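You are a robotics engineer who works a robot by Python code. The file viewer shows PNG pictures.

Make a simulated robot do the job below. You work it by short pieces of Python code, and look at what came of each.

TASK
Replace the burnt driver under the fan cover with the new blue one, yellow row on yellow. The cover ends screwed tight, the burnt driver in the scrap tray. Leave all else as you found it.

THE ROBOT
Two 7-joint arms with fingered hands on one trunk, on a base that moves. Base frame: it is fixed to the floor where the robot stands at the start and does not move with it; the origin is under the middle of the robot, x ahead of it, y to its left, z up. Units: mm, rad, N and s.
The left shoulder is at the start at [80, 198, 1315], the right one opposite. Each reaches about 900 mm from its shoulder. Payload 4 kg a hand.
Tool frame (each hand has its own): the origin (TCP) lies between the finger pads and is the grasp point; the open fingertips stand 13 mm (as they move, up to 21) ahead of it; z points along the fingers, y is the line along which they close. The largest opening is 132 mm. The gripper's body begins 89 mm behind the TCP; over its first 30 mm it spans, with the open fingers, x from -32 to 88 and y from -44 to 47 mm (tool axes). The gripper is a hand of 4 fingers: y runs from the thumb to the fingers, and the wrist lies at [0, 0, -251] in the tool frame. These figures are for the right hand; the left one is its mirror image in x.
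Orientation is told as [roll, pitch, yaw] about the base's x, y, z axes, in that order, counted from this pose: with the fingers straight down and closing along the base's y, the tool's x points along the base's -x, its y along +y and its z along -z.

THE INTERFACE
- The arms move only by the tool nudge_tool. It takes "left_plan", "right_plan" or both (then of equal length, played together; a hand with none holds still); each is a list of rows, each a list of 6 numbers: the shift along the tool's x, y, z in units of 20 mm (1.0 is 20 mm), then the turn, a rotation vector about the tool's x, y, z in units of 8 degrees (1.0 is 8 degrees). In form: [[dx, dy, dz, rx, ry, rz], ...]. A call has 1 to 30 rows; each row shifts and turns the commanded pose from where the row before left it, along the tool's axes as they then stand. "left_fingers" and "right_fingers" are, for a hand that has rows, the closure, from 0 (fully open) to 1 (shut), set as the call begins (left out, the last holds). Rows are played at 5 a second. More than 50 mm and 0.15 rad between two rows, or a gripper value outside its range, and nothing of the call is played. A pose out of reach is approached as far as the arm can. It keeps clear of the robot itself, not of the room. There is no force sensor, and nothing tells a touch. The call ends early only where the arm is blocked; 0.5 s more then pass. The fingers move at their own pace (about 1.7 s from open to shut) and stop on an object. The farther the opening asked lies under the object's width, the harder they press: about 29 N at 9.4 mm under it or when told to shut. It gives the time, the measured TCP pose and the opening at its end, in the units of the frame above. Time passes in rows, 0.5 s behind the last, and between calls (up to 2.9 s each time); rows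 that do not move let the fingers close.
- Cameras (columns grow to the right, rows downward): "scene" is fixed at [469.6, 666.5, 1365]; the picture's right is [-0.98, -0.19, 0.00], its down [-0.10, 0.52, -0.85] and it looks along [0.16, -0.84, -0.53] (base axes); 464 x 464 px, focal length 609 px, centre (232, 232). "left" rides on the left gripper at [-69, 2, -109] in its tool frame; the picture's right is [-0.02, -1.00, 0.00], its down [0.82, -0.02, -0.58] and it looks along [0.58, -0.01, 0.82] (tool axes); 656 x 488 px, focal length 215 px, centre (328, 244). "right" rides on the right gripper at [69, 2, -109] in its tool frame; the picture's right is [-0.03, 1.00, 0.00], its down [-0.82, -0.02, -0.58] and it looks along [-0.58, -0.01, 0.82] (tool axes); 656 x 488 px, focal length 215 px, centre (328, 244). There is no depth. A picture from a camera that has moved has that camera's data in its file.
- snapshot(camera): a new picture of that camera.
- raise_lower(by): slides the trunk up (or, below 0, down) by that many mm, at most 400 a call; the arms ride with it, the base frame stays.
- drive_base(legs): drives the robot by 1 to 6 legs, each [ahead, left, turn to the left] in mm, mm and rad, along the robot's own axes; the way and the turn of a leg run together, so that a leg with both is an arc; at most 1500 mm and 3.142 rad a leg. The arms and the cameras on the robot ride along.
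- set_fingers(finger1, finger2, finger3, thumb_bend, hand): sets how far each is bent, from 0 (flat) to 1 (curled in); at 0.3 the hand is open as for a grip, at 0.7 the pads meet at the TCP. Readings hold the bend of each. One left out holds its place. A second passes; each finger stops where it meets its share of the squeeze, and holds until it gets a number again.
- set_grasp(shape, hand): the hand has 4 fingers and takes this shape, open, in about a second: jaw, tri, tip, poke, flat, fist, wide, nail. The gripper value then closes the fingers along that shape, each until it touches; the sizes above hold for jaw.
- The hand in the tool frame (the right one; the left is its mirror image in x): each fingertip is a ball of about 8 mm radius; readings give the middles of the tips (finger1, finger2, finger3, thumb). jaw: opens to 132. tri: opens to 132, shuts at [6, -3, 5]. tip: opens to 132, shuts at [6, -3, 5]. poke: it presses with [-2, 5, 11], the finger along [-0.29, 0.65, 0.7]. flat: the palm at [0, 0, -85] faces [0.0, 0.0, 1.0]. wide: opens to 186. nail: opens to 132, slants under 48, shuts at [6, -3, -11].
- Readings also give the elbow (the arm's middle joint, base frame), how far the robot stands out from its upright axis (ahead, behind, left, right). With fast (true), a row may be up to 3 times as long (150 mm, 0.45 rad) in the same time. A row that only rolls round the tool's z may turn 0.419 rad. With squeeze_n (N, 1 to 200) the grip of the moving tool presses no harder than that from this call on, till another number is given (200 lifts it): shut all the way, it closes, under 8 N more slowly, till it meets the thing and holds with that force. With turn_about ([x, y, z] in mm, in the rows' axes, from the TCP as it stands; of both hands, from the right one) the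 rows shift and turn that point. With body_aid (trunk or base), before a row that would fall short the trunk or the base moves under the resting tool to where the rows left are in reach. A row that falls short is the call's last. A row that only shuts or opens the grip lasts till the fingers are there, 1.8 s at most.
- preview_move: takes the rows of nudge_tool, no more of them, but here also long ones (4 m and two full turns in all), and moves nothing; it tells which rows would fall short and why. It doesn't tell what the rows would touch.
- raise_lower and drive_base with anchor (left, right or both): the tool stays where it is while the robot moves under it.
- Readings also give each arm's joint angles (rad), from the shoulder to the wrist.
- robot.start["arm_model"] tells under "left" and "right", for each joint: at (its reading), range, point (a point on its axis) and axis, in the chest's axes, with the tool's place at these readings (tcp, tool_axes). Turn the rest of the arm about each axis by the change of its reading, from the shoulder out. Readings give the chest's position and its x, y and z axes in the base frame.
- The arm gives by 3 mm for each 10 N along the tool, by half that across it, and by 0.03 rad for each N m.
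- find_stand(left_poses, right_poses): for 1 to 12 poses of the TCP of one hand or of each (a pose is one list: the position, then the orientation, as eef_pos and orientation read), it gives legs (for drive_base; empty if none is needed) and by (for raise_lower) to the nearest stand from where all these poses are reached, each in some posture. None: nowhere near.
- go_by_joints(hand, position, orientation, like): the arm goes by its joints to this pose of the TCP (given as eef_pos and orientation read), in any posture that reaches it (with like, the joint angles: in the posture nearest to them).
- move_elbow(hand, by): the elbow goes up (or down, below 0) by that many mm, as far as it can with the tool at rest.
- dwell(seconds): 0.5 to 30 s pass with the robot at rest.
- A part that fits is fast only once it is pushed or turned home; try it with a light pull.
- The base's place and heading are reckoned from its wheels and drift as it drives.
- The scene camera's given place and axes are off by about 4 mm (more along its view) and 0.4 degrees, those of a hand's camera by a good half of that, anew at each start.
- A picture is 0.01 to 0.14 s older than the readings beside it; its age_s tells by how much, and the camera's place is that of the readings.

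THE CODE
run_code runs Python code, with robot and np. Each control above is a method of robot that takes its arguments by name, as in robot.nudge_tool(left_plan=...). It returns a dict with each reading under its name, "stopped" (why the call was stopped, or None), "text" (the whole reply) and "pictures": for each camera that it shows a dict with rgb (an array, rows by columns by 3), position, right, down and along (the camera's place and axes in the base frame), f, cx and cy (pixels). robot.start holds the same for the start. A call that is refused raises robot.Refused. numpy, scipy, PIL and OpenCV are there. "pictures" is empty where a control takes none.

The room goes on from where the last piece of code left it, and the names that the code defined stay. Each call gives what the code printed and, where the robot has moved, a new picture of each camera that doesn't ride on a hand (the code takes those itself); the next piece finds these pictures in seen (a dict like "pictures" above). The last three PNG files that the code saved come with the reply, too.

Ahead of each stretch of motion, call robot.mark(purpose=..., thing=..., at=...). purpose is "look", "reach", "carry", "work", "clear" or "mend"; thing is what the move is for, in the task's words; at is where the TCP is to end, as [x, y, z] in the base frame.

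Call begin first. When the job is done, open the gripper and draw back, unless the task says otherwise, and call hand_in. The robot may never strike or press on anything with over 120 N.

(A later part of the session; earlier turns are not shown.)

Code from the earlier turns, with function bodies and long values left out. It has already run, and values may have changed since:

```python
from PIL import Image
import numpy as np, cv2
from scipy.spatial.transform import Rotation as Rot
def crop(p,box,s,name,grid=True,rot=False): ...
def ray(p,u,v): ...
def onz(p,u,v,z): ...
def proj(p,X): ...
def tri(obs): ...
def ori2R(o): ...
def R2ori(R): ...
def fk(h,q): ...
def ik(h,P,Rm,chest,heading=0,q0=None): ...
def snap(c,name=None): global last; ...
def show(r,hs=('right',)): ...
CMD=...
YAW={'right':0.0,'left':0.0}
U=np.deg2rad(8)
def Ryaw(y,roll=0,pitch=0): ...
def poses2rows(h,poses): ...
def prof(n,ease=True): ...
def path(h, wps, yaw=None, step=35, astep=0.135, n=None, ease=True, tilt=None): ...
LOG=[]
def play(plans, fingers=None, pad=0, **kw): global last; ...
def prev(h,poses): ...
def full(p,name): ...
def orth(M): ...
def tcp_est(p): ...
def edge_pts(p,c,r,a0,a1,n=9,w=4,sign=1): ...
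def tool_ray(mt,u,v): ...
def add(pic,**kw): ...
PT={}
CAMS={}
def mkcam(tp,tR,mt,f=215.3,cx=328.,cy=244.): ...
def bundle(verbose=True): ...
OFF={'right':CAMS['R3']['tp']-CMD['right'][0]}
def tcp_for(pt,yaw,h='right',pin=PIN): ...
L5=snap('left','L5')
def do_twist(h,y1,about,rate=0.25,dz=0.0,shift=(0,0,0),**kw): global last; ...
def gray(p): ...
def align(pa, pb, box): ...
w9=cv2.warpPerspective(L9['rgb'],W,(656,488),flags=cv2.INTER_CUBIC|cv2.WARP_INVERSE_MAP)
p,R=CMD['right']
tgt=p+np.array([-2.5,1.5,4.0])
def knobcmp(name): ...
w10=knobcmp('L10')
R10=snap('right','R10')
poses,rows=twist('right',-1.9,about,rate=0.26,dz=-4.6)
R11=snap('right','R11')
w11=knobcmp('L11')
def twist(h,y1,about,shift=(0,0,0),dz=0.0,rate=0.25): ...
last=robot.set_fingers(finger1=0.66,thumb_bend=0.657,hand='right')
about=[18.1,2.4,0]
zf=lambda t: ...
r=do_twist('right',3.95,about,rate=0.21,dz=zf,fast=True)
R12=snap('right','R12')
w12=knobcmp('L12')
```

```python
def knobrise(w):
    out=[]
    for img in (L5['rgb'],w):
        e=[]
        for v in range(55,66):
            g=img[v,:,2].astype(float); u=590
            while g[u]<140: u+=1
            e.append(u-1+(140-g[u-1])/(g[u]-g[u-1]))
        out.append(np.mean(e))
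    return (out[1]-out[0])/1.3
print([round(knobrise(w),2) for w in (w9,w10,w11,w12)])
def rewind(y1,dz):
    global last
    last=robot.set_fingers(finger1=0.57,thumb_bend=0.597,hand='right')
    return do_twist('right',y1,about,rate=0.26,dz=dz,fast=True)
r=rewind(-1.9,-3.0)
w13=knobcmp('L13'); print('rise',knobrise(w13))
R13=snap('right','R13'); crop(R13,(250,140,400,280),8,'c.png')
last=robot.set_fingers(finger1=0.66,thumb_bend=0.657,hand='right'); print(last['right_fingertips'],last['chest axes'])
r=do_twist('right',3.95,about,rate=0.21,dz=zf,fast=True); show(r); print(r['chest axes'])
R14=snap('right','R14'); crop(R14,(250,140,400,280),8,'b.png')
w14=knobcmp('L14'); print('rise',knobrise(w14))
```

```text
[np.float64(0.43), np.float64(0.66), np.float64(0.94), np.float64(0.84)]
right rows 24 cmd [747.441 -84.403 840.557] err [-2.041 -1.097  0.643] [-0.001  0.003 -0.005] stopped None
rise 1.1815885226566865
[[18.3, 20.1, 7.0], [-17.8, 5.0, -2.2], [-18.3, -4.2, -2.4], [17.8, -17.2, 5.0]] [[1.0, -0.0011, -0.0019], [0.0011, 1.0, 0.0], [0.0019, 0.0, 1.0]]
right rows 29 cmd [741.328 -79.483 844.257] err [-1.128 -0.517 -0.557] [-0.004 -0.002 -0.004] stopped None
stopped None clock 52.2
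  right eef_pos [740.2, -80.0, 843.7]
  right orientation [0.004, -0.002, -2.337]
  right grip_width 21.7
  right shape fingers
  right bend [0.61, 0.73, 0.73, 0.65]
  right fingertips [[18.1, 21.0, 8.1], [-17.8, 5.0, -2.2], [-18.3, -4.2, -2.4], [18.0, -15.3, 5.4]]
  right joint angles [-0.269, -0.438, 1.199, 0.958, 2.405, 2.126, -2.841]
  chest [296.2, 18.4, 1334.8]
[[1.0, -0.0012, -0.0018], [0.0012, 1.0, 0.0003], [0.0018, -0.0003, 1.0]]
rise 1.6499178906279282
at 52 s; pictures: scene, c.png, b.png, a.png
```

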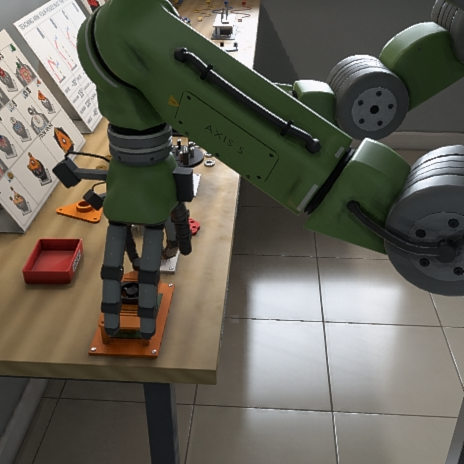

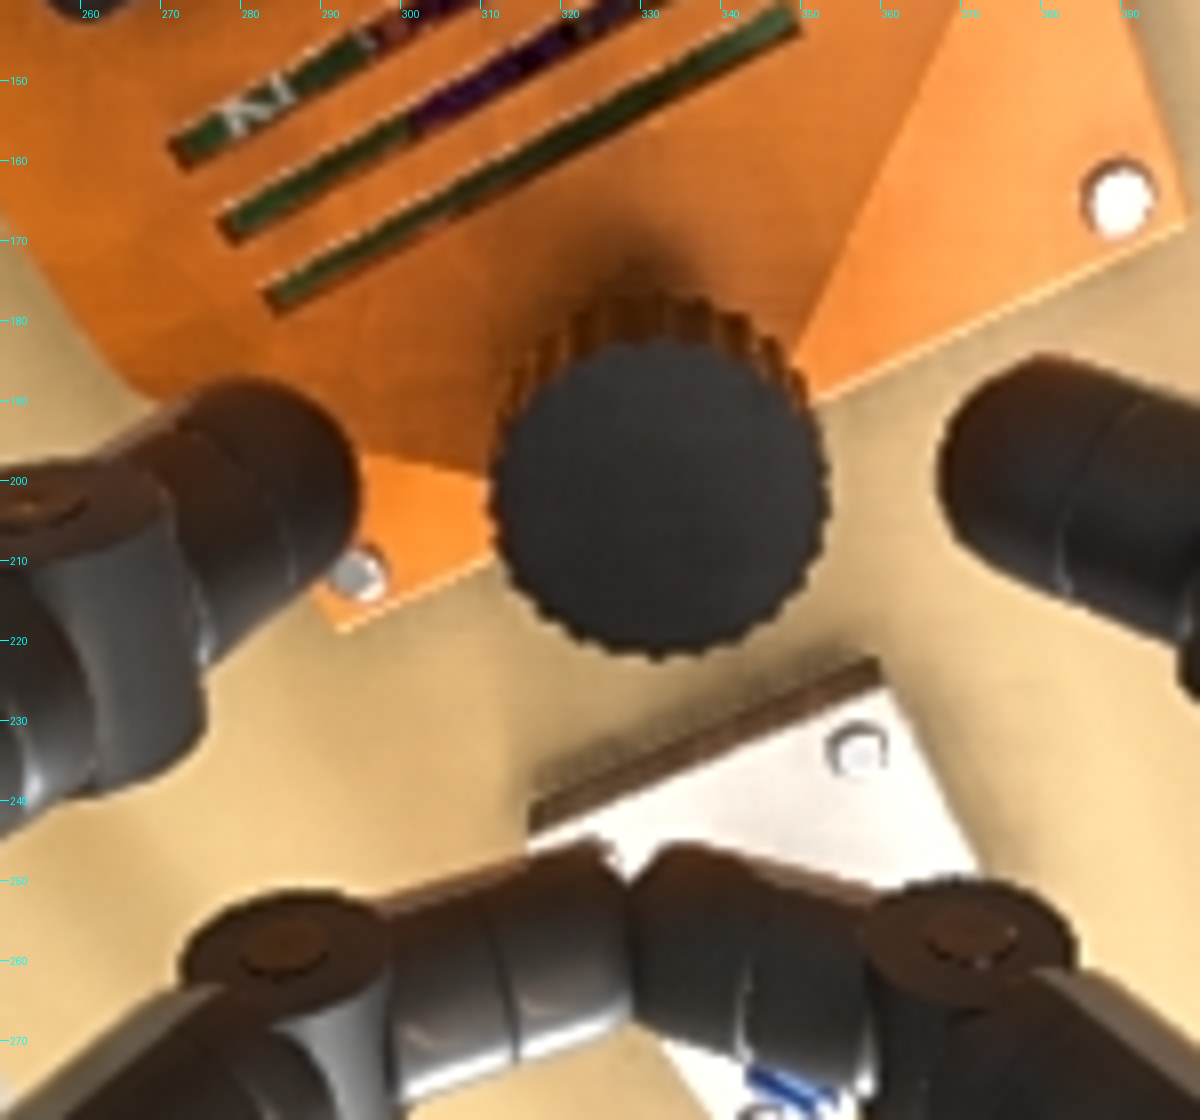

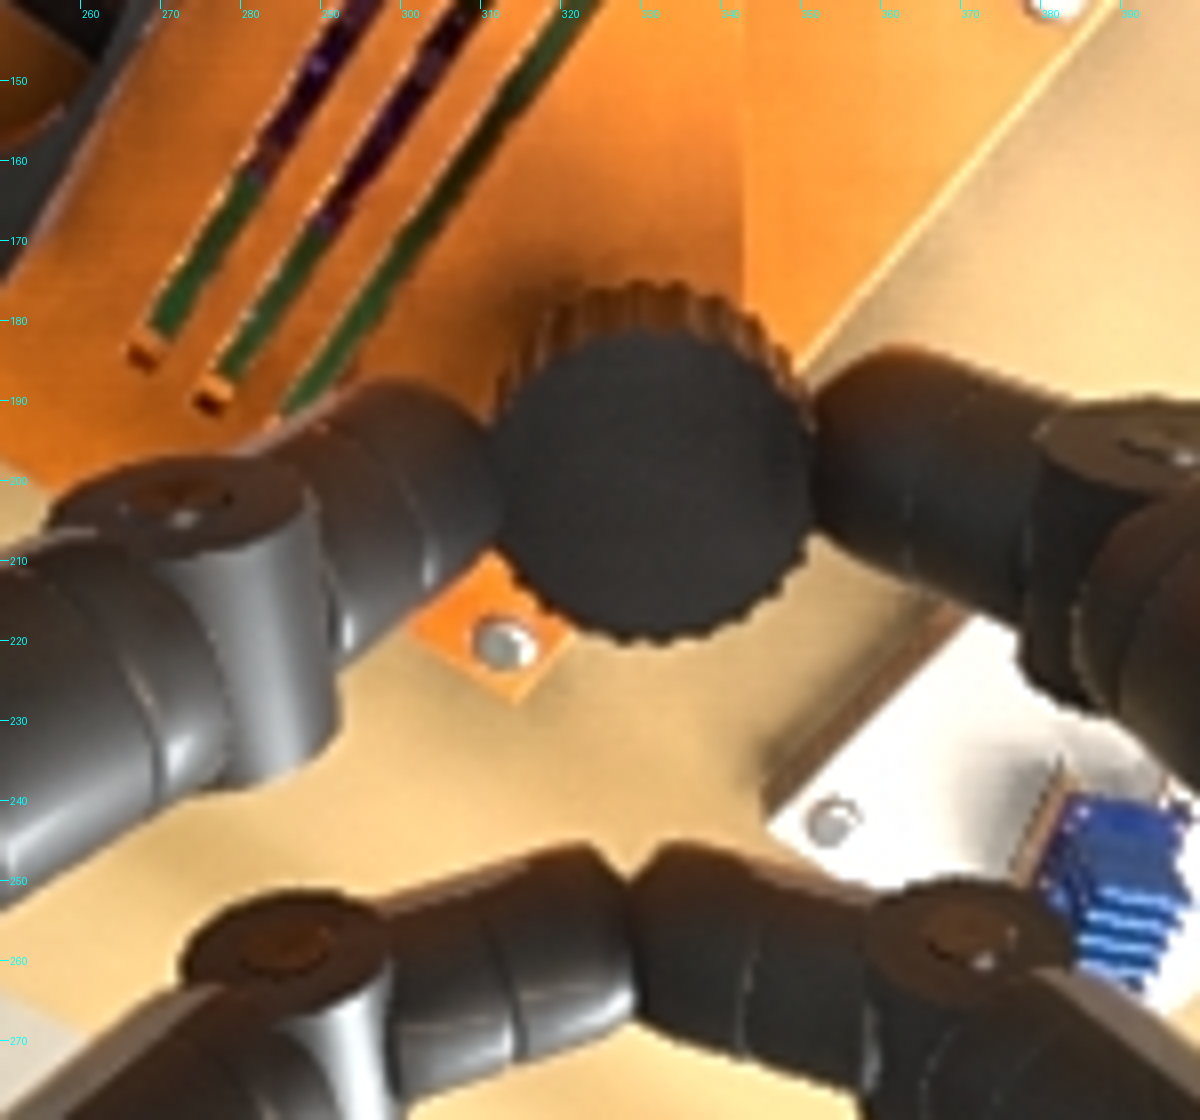

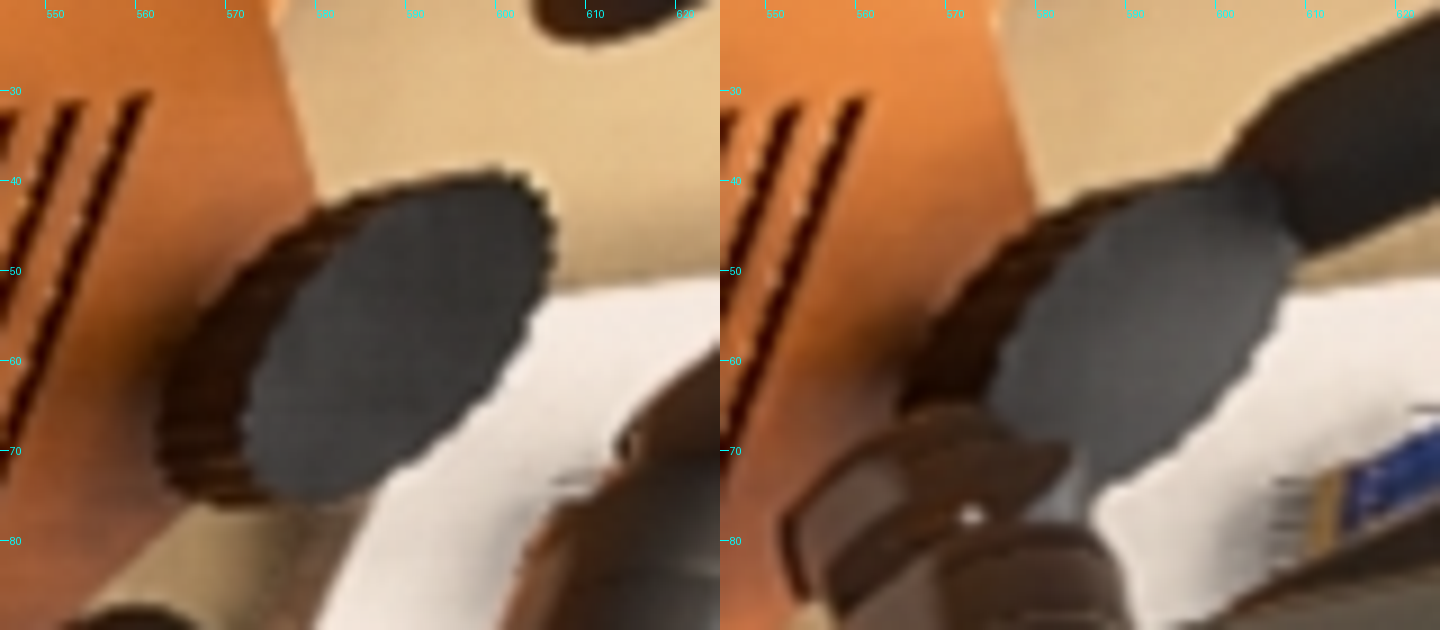

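```python
r=rewind(-1.9,-3.1)
w15=knobcmp('L15'); print('rise',knobrise(w15))
R15=snap('right','R15'); crop(R15,(250,140,400,280),8,'c.png')
last=robot.set_fingers(finger1=0.66,thumb_bend=0.657,hand='right'); print(last['right_fingertips'],last['chest axes'])
r=do_twist('right',3.95,about,rate=0.21,dz=zf,fast=True); show(r); print(r['chest axes'])
R16=snap('right','R16'); crop(R16,(250,140,400,280),8,'b.png')
w16=knobcmp('L16'); print('rise',knobrise(w16))
```

```text
right rows 24 cmd [747.441 -84.403 841.157] err [-1.041  1.003  0.043] [-0.001 -0.002 -0.007] stopped None
rise 1.5205310403936996
[[17.9, 19.5, 7.9], [-17.8, 5.0, -2.2], [-18.3, -4.2, -2.4], [19.5, -17.0, 6.3]] [[1.0, -0.0012, -0.0016], [0.0012, 1.0, 0.0], [0.0016, 0.0, 1.0]]
right rows 29 cmd [741.328 -79.483 844.857] err [-0.328 -1.217 -0.557] [-0.002  0.008 -0.002] stopped None
stopped None clock 65.8
  right eef_pos [741.0, -80.7, 844.3]
  right orientation [-0.004, -0.007, -2.335]
  right grip_width 21.4
  right shape fingers
  right bend [0.62, 0.73, 0.73, 0.65]
  right fingertips [[18.7, 20.9, 8.0], [-17.8, 5.0, -2.2], [-18.3, -4.2, -2.4], [17.5, -15.7, 5.2]]
  right joint angles [-0.265, -0.401, 1.129, 1.018, 2.375, 2.178, -2.876]
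  chest [296.2, 18.4, 1334.4]
[[1.0, -0.0012, -0.0017], [0.0012, 1.0, 0.0004], [0.0017, -0.0004, 1.0]]
rise 2.383303333997184
at 66 s; pictures: scene, c.png, b.png, a.png
```

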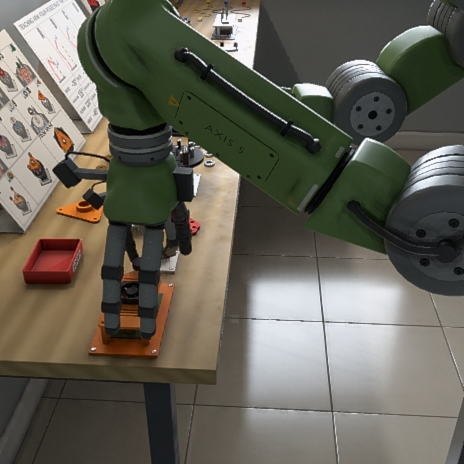

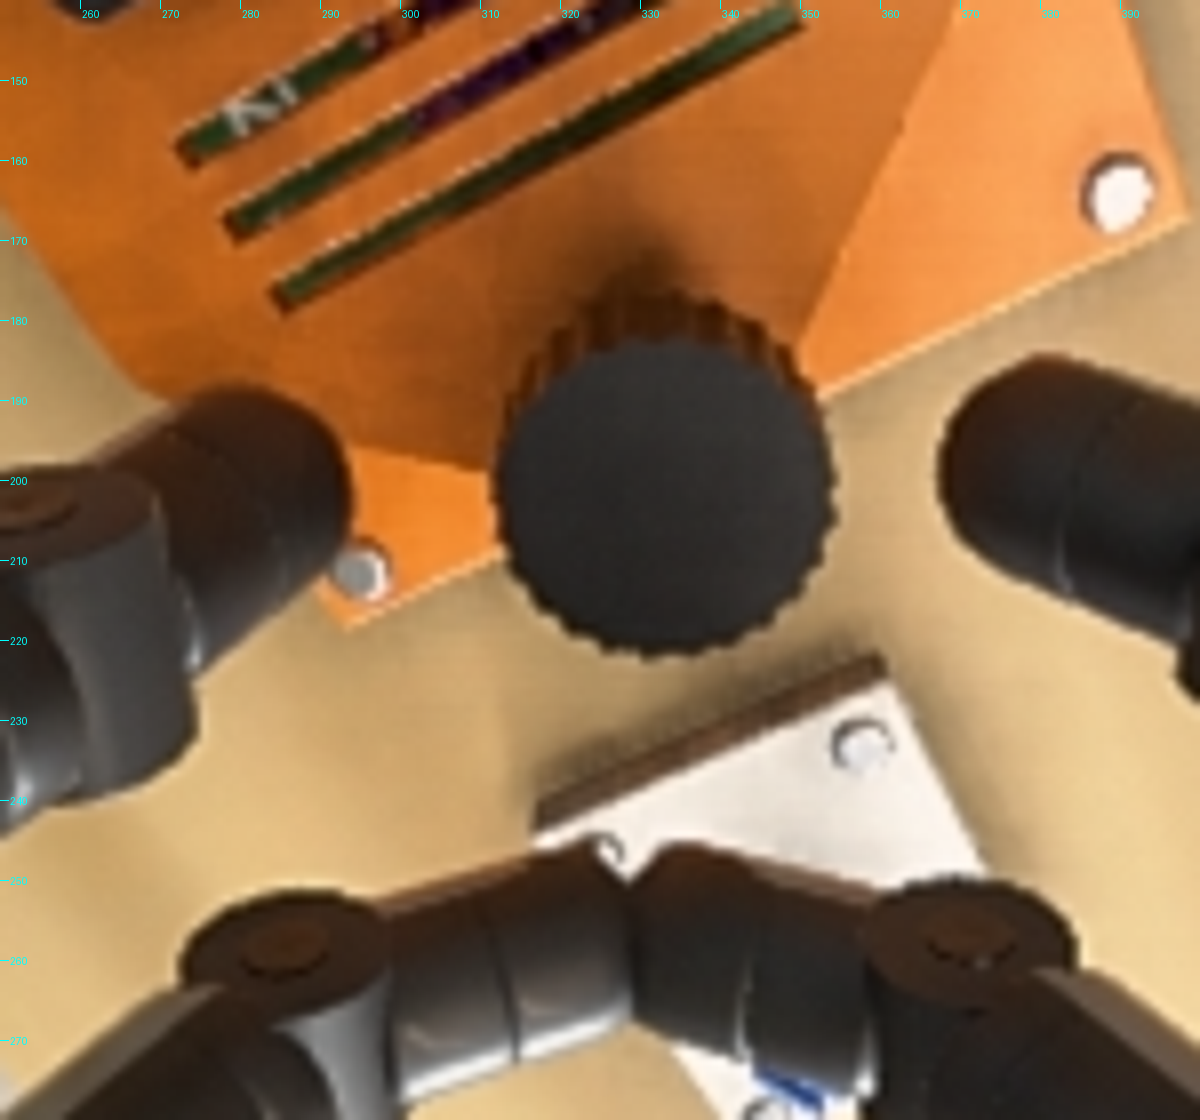

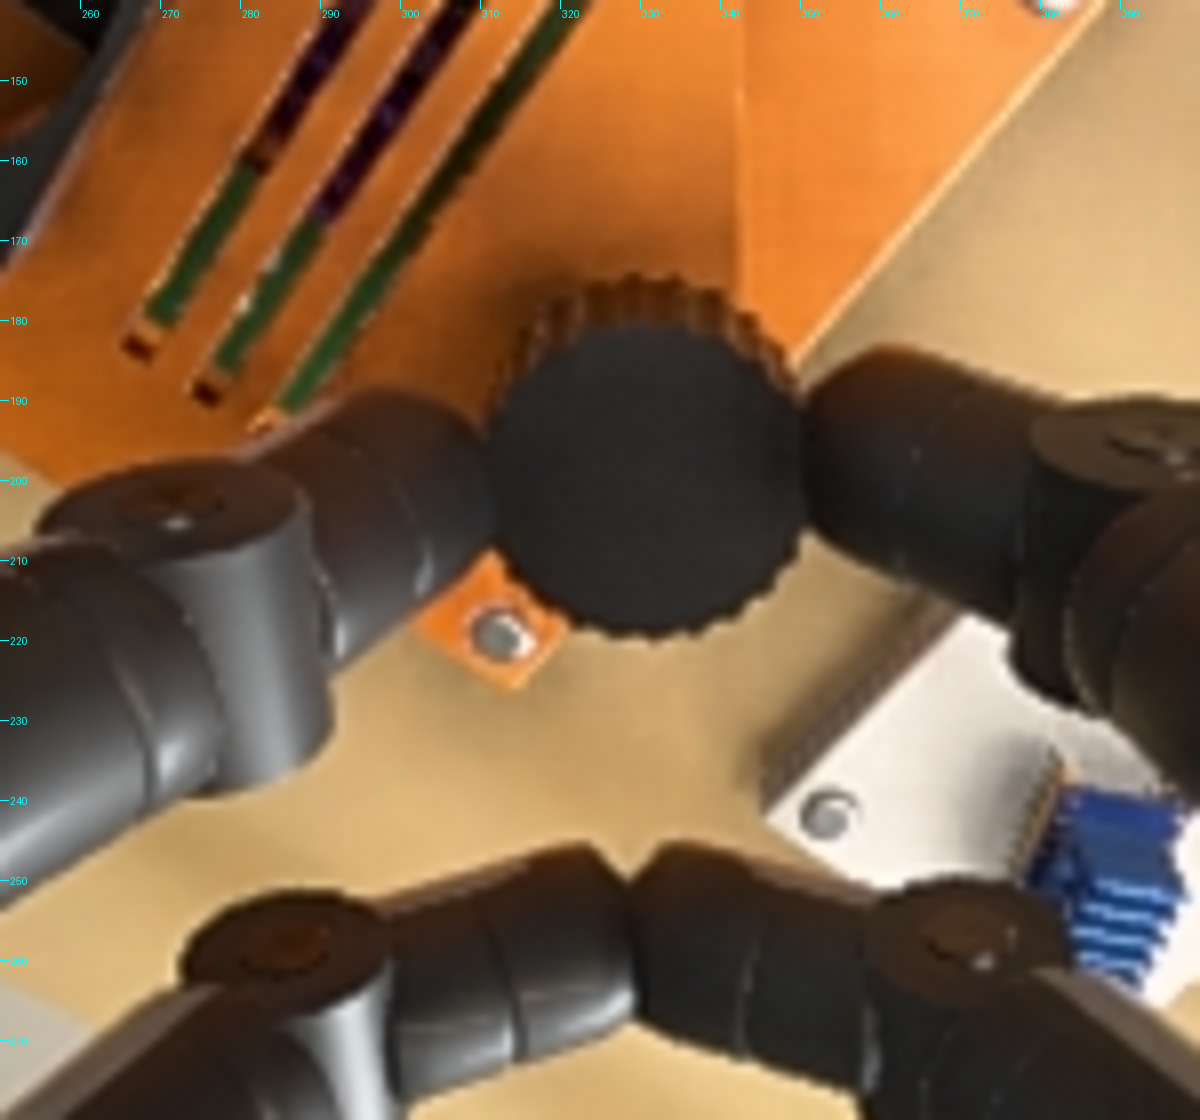

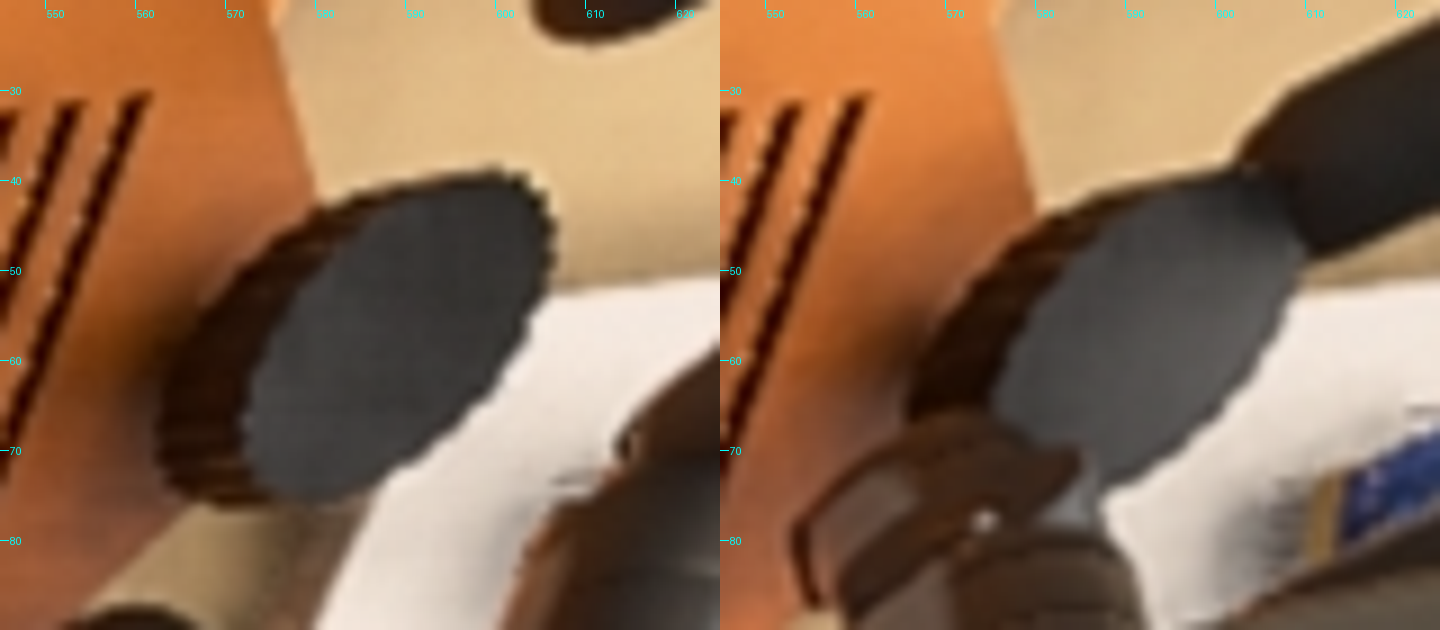

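```python
r=rewind(-1.95,-3.2)
w17=knobcmp('L17'); print('rise',knobrise(w17))
R17=snap('right','R17'); crop(R17,(250,140,400,280),8,'c.png')
last=robot.set_fingers(finger1=0.66,thumb_bend=0.657,hand='right'); print(last['right_fingertips'],last['chest axes'],last['right_joint angles'])
r=do_twist('right',3.9,about,rate=0.21,dz=zf,fast=True); show(r); print(r['chest axes'])
R18=snap('right','R18'); crop(R18,(250,140,400,280),8,'b.png')
w18=knobcmp('L18'); print('rise',knobrise(w18))
```

```text
right rows 24 cmd [746.634 -83.976 841.657] err [-2.334  0.776  1.843] [-0.001 -0.003 -0.008] stopped None
rise 2.2801079802197295
[[17.7, 20.0, 7.2], [-17.8, 5.0, -2.2], [-18.3, -4.2, -2.4], [18.6, -17.2, 5.5]] [[1.0, -0.0011, -0.0016], [0.0011, 1.0, -0.0001], [0.0016, 0.0001, 1.0]] [-0.253, 0.003, 0.298, 1.649, 2.131, 2.529, 2.768]
right rows 29 cmd [740.774 -78.757 845.357] err [-1.574 -0.343  0.943] [ 0.003  0.001 -0.002] stopped None
stopped None clock 79.4
  right eef_pos [739.2, -79.1, 846.3]
  right orientation [-0.003, 0.001, -2.385]
  right grip_width 21.1
  right shape fingers
  right bend [0.62, 0.73, 0.73, 0.64]
  right fingertips [[17.7, 20.1, 8.0], [-17.8, 5.0, -2.2], [-18.3, -4.2, -2.4], [18.8, -16.0, 4.3]]
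  right joint angles [-0.265, -0.384, 1.079, 1.073, 2.361, 2.206, -2.843]
  chest [295.3, 19.0, 1334.5]
[[1.0, -0.0011, -0.0013], [0.0011, 1.0, 0.0], [0.0013, 0.0, 1.0]]
rise 3.4440794635507315
at 79 s; pictures: scene, c.png, b.png, a.png
```

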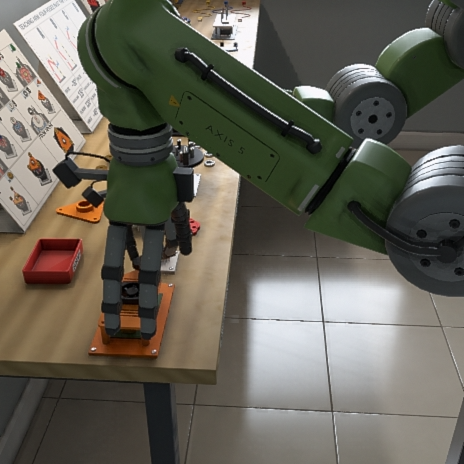

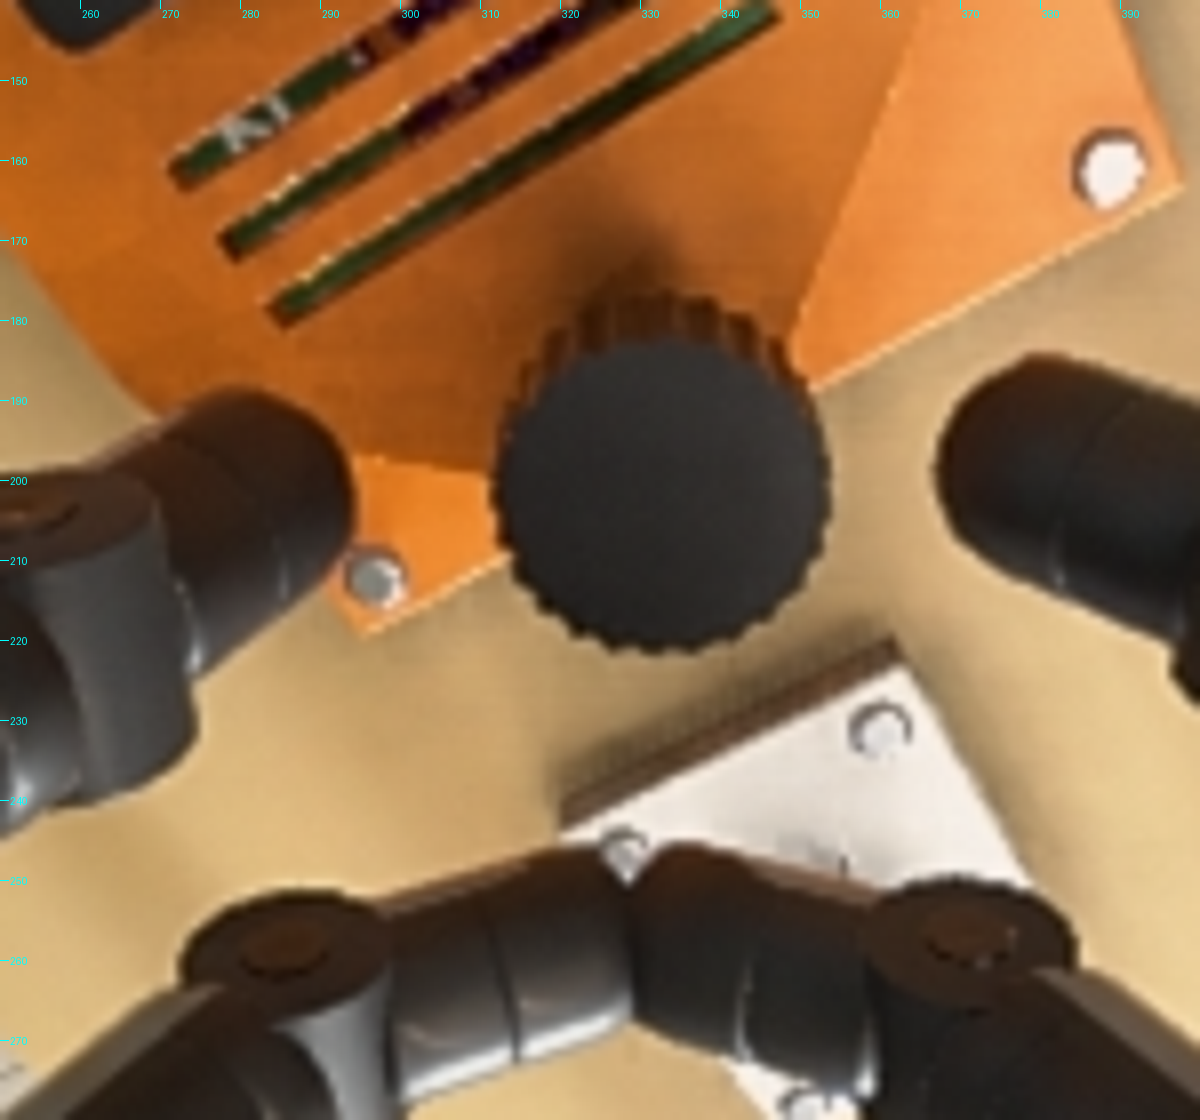

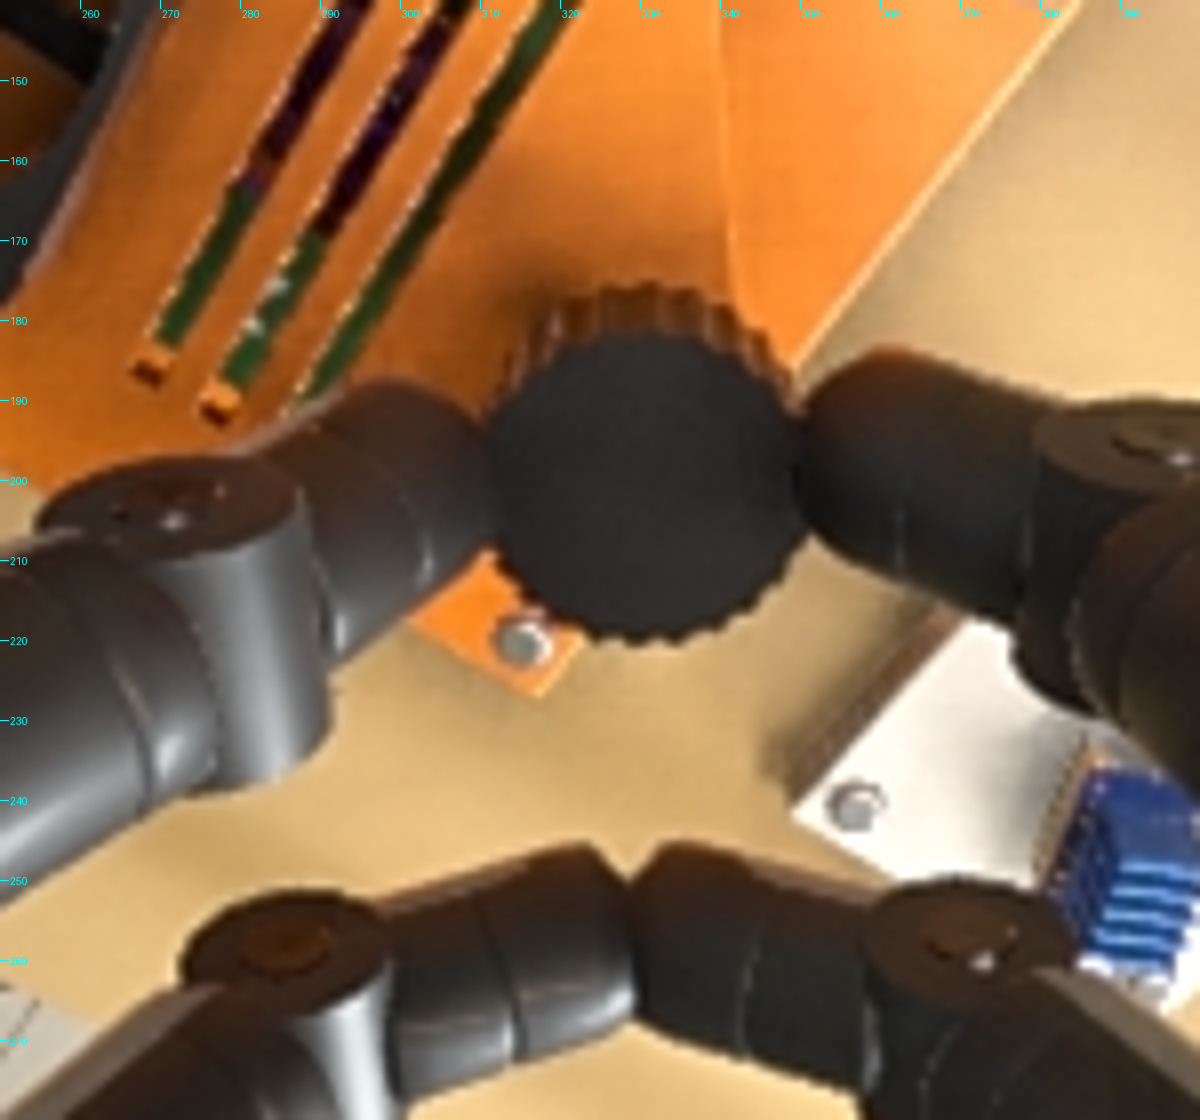

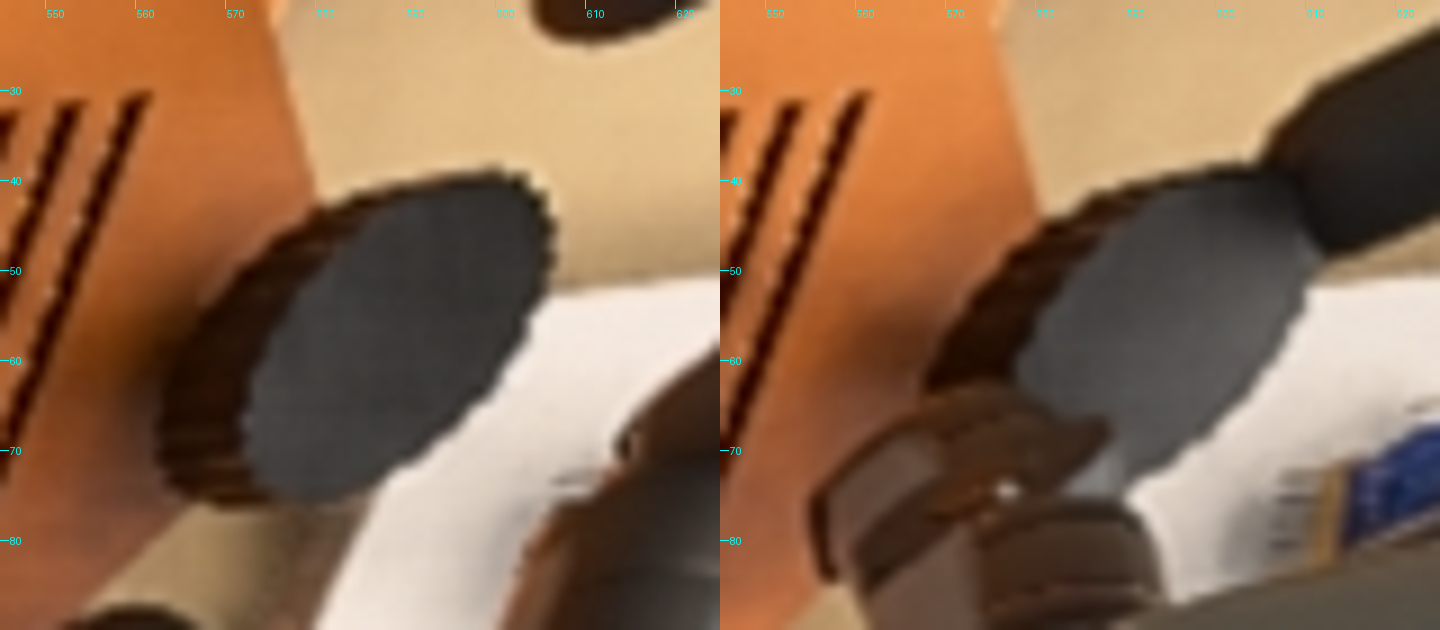

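```python
p,R=CMD['right']
r=play({'right':path('right',[p+np.array([0,0,4.0])],n=2)}); show(r); print(r['chest axes'])
R19=snap('right','R19'); crop(R19,(250,140,400,280),8,'b.png')
w19=knobcmp('L19'); print('rise',knobrise(w19))
```

```text
right rows 2 cmd [740.774 -78.757 849.357] yaw 3.9 err [-1.874 -0.943  1.843] [ 0.002  0.001 -0.003] width 21.1
stopped None clock 80.2
  right eef_pos [738.9, -79.7, 851.2]
  right orientation [-0.002, 0.001, -2.386]
  right grip_width 21.1
  right shape fingers
  right bend [0.62, 0.73, 0.73, 0.64]
  right fingertips [[17.7, 20.1, 8.0], [-17.8, 5.0, -2.2], [-18.3, -4.2, -2.4], [18.8, -16.0, 4.3]]
  right joint angles [-0.265, -0.389, 1.093, 1.075, 2.353, 2.224, -2.852]
  chest [295.3, 19.1, 1334.5]
[[1.0, -0.0011, -0.0013], [0.0011, 1.0, -0.0001], [0.0013, 0.0001, 1.0]]
rise 7.4605078894069266
at 80 s; pictures: scene, b.png, a.png
```

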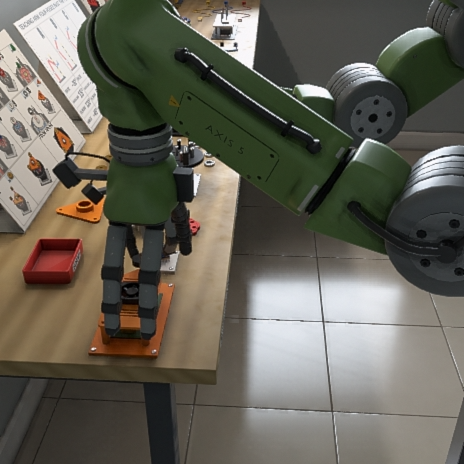

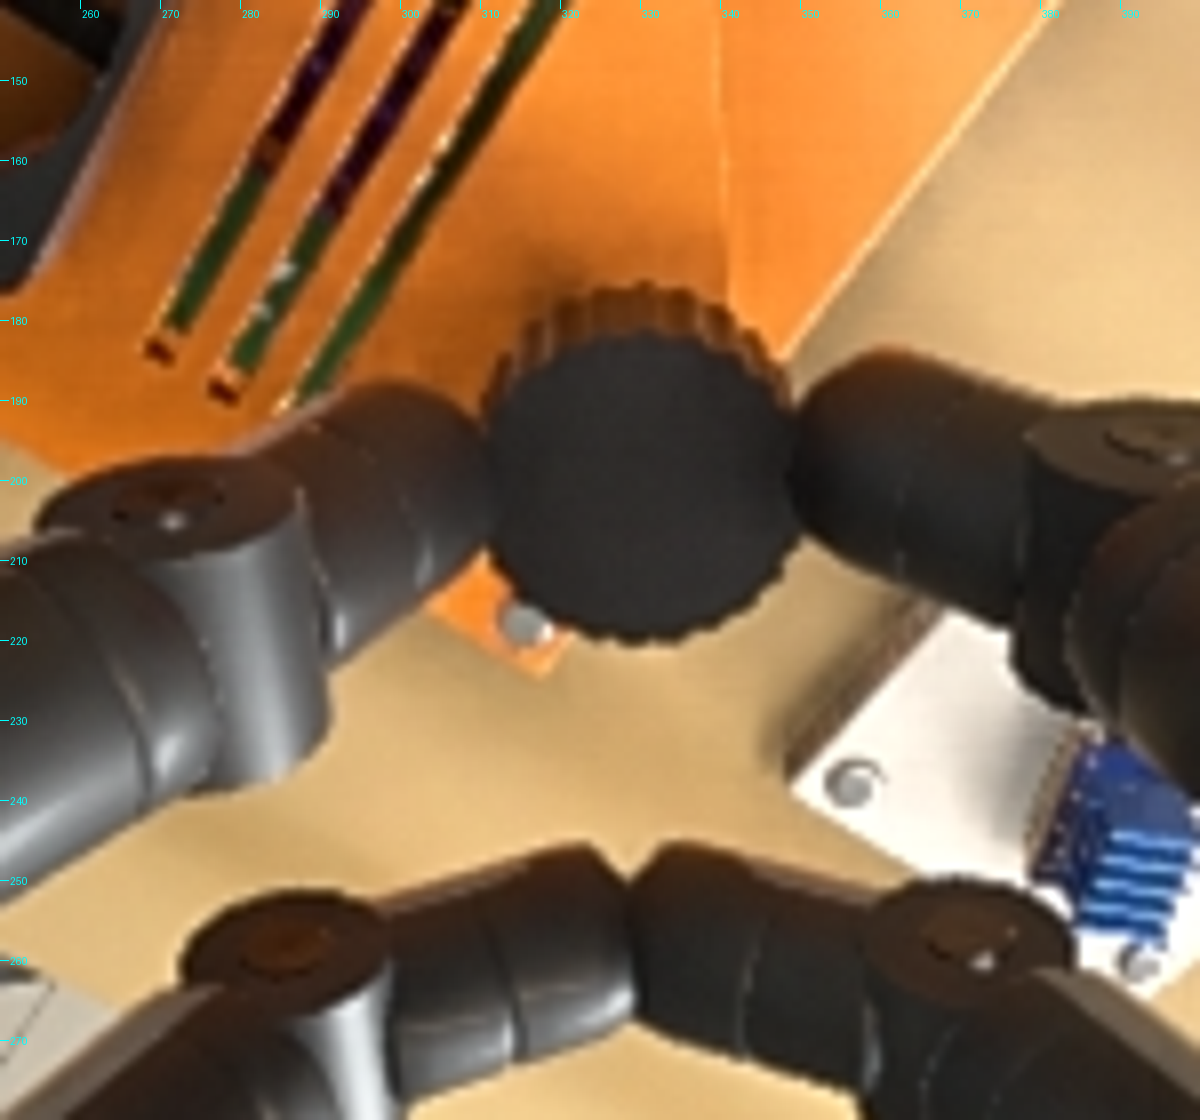

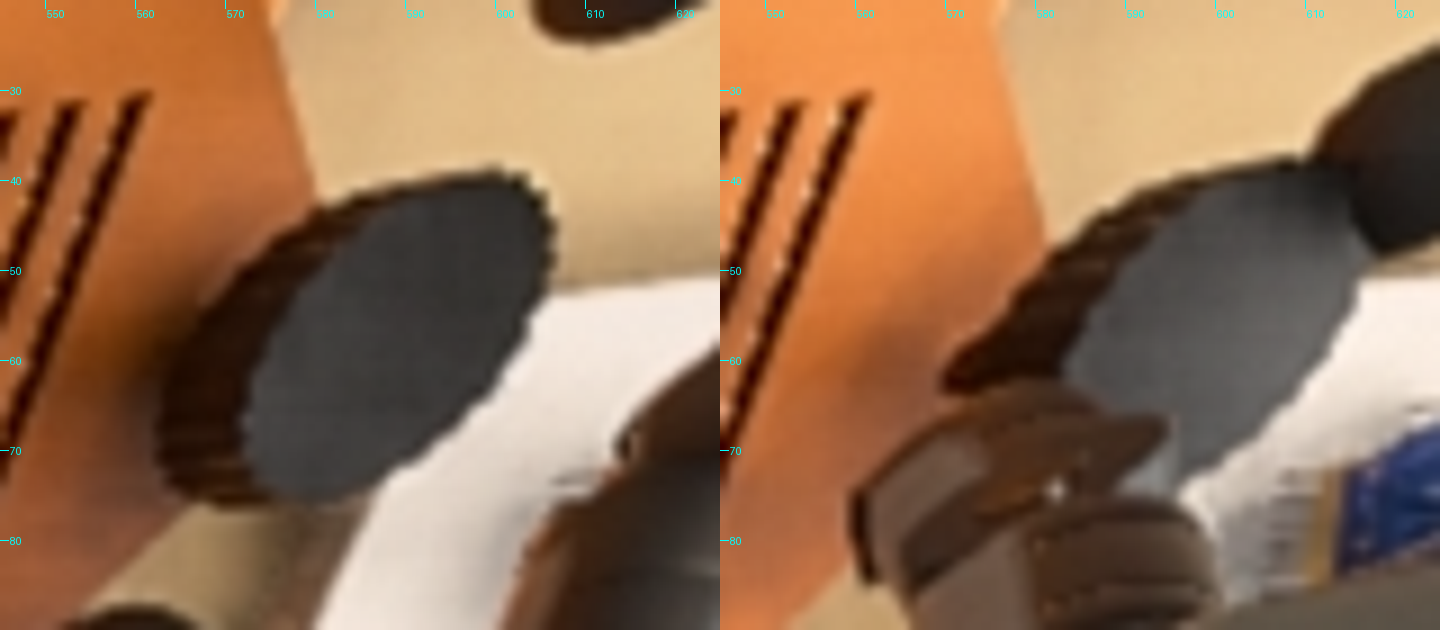

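```python
th=0.121; ex=np.array([np.cos(th),np.sin(th),0]); ey=np.array([-np.sin(th),np.cos(th),0])
HUB=PT['hub'].copy()
def st(X): d=np.array(X)-HUB; return np.array([d@ex,d@ey,X[2]])
zc=np.mean([PT[k][2] for k in ['s1n','s1f','s3n','s3f','t1n','t1f','t3n','t3f']]); print('cover top',zc)
for uv in [(230,104),(281.5,189.5),(324,40),(359.5,148),(342,183),(181.5,12),(222,90)]: print(uv,st(onz(CAMS['R3'],*uv,zc)))
for uv in [(446,24.7),(530,13),(428,120),(500,112.7),(427,65)]: print(uv,st(onz(CAMS['L1'],*uv,zc)))
for k in PT: print(k,st(PT[k]))
print([ (np.round(e,1)) for h,p,y,e,w in LOG])
print(last['left_eef_pos'],last['left_orientation'],last['left_joint angles'])
```

```text
cover top 822.5884600032734
(230, 104) [-36.182  19.353 822.588]
(281.5, 189.5) [-35.909 -47.07  822.588]
(324, 40) [ 35.659  22.025 822.588]
(359.5, 148) [ 34.88  -43.357 822.588]
(342, 183) [ 12.645 -62.893 822.588]
(181.5, 12) [-32.82   65.671 822.588]
(222, 90) [-35.957  27.763 822.588]
(446, 24.7) [ 35.386  57.551 822.588]
(530, 13) [ 35.601 -11.108 822.588]
(428, 120) [-35.834  60.952 822.588]
(500, 112.7) [-36.46  -11.851 822.588]
(427, 65) [  9.739  69.364 822.588]
knob [  0.112 -63.919 837.023]
hub [  0.     0.   832.98]
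bNR [-41.911 -77.07  787.697]
bFR [ 41.829 -77.182 787.722]
bNL [-42.081  76.557 787.628]
bFL [ 42.133  77.114 788.225]
sNL [ -36.896 -120.811  789.441]
sNR [ -36.947 -168.383  789.223]
sFR [  -2.942 -168.7    789.29 ]
s1n [-21.695 -42.04  822.621]
s1f [ 21.651 -42.274 822.757]
s3n [-21.866 -30.068 822.645]
s3f [ 21.769 -30.041 822.57 ]
t1n [-21.833  43.777 822.353]
t1f [ 21.828  43.744 822.628]
t3n [-21.822  31.743 822.619]
t3f [ 21.953  31.754 822.515]
pinN [-28.181  59.737 822.779]
sFL [  -3.167 -120.995  789.417]
[array([-2.7, -0.1,  1. ]), array([-2.2, -1. ,  0.5]), array([-1.1, -1.2, -0.7]), array([-1.1, -1.4, -1.7]), array([-1.9, -0.9,  1.8])]
[657.6, 152.0, 973.7] [0.0, -0.001, -0.002] [-0.222, -0.871, 1.532, 1.391, 1.885, 2.819, -2.606]
at 80 s; pictures: none, as the robot has not moved
```

```python
OFF['right']=np.array([-1.3,-0.9,0.6]); OFF['left']=np.array([0.0,0.4,-0.4])
p,R=CMD['right']
robot.mark(purpose='clear',thing='thumb screw of the fan cover',at=[745,-165,880])
r=play({'right':path('right',[p+np.array([0,0,-4.3])],n=2)})
last=robot.set_fingers(finger1=0.56,thumb_bend=0.575,hand='right')
w20=knobcmp('L20'); print('rise',knobrise(w20))
R20=snap('right','R20'); crop(R20,(250,140,400,280),8,'b.png')
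p,R=CMD['right']
YG=th+np.pi/2
plR=path('right',[p+[0,-3,28],[744,-125,893],[745,-160,885]],yaw=YG,astep=0.145)
GC=HUB-2*ey
plL=path('left',[[712,70,925],[GC[0],GC[1],872]],yaw=YG,n=len(plR[0])+3)
print(len(plR[0]),len(plL[0]))
rr=poses2rows('right',plR[0])+[[0.]*6]*3
print(robot.preview_move(right_plan=rr,left_plan=poses2rows('left',plL[0]))['text'])
for a,b in zip(plR[0]+[plR[0][-1]]*3,plL[0]): print(a[0].round(),b[0].round(),round(np.linalg.norm(a[0][:2]-b[0][:2])))
```

```text
right rows 2 cmd [740.774 -78.757 845.057] yaw 3.9 err [-0.074 -2.143  0.943] [ 0.001  0.002 -0.003] width 21.2
rise 2.637672170211632
17 20
every row is in reach
left fingertips at the last pose, as now bent (base frame): [[671.0, 1.0, 867.0], [675.0, -35.0, 867.0], [822.0, -17.0, 867.0], [818.0, 19.0, 867.0]]
right fingertips at the last pose, as now bent (base frame): [[715.0, -182.0, 880.0], [737.0, -143.0, 889.0], [747.0, -142.0, 889.0], [776.0, -175.0, 882.0]]
[741. -79. 850.] [662. 147. 972.] 239
[741. -79. 857.] [668. 140. 968.] 231
[741. -80. 865.] [674. 131. 963.] 222
[741. -81. 871.] [680. 123. 958.] 213
[741. -83. 875.] [685. 115. 953.] 205
[741. -87. 880.] [691. 106. 948.] 199
[742. -93. 884.] [696.  98. 943.] 196
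[ 742. -100.  887.] [701.  89. 937.] 194
[ 743. -108.  890.] [706.  81. 932.] 192
[ 744. -116.  892.] [711.  72. 927.] 191
[ 744. -124.  893.] [715.  64. 921.] 190
[ 744. -130.  893.] [720.  55. 915.] 187
[ 744. -137.  892.] [724.  47. 910.] 185
[ 745. -144.  891.] [728.  38. 904.] 183
[ 745. -151.  889.] [732.  29. 898.] 181
[ 745. -157.  887.] [736.  21. 892.] 178
[ 745. -160.  885.] [740.  12. 886.] 172
[ 745. -160.  885.] [743.   3. 880.] 163
[ 745. -160.  885.] [746.  -4. 875.] 156
[ 745. -160.  885.] [747.  -8. 872.] 152
at 82 s; pictures: scene, a.png, b.png
```

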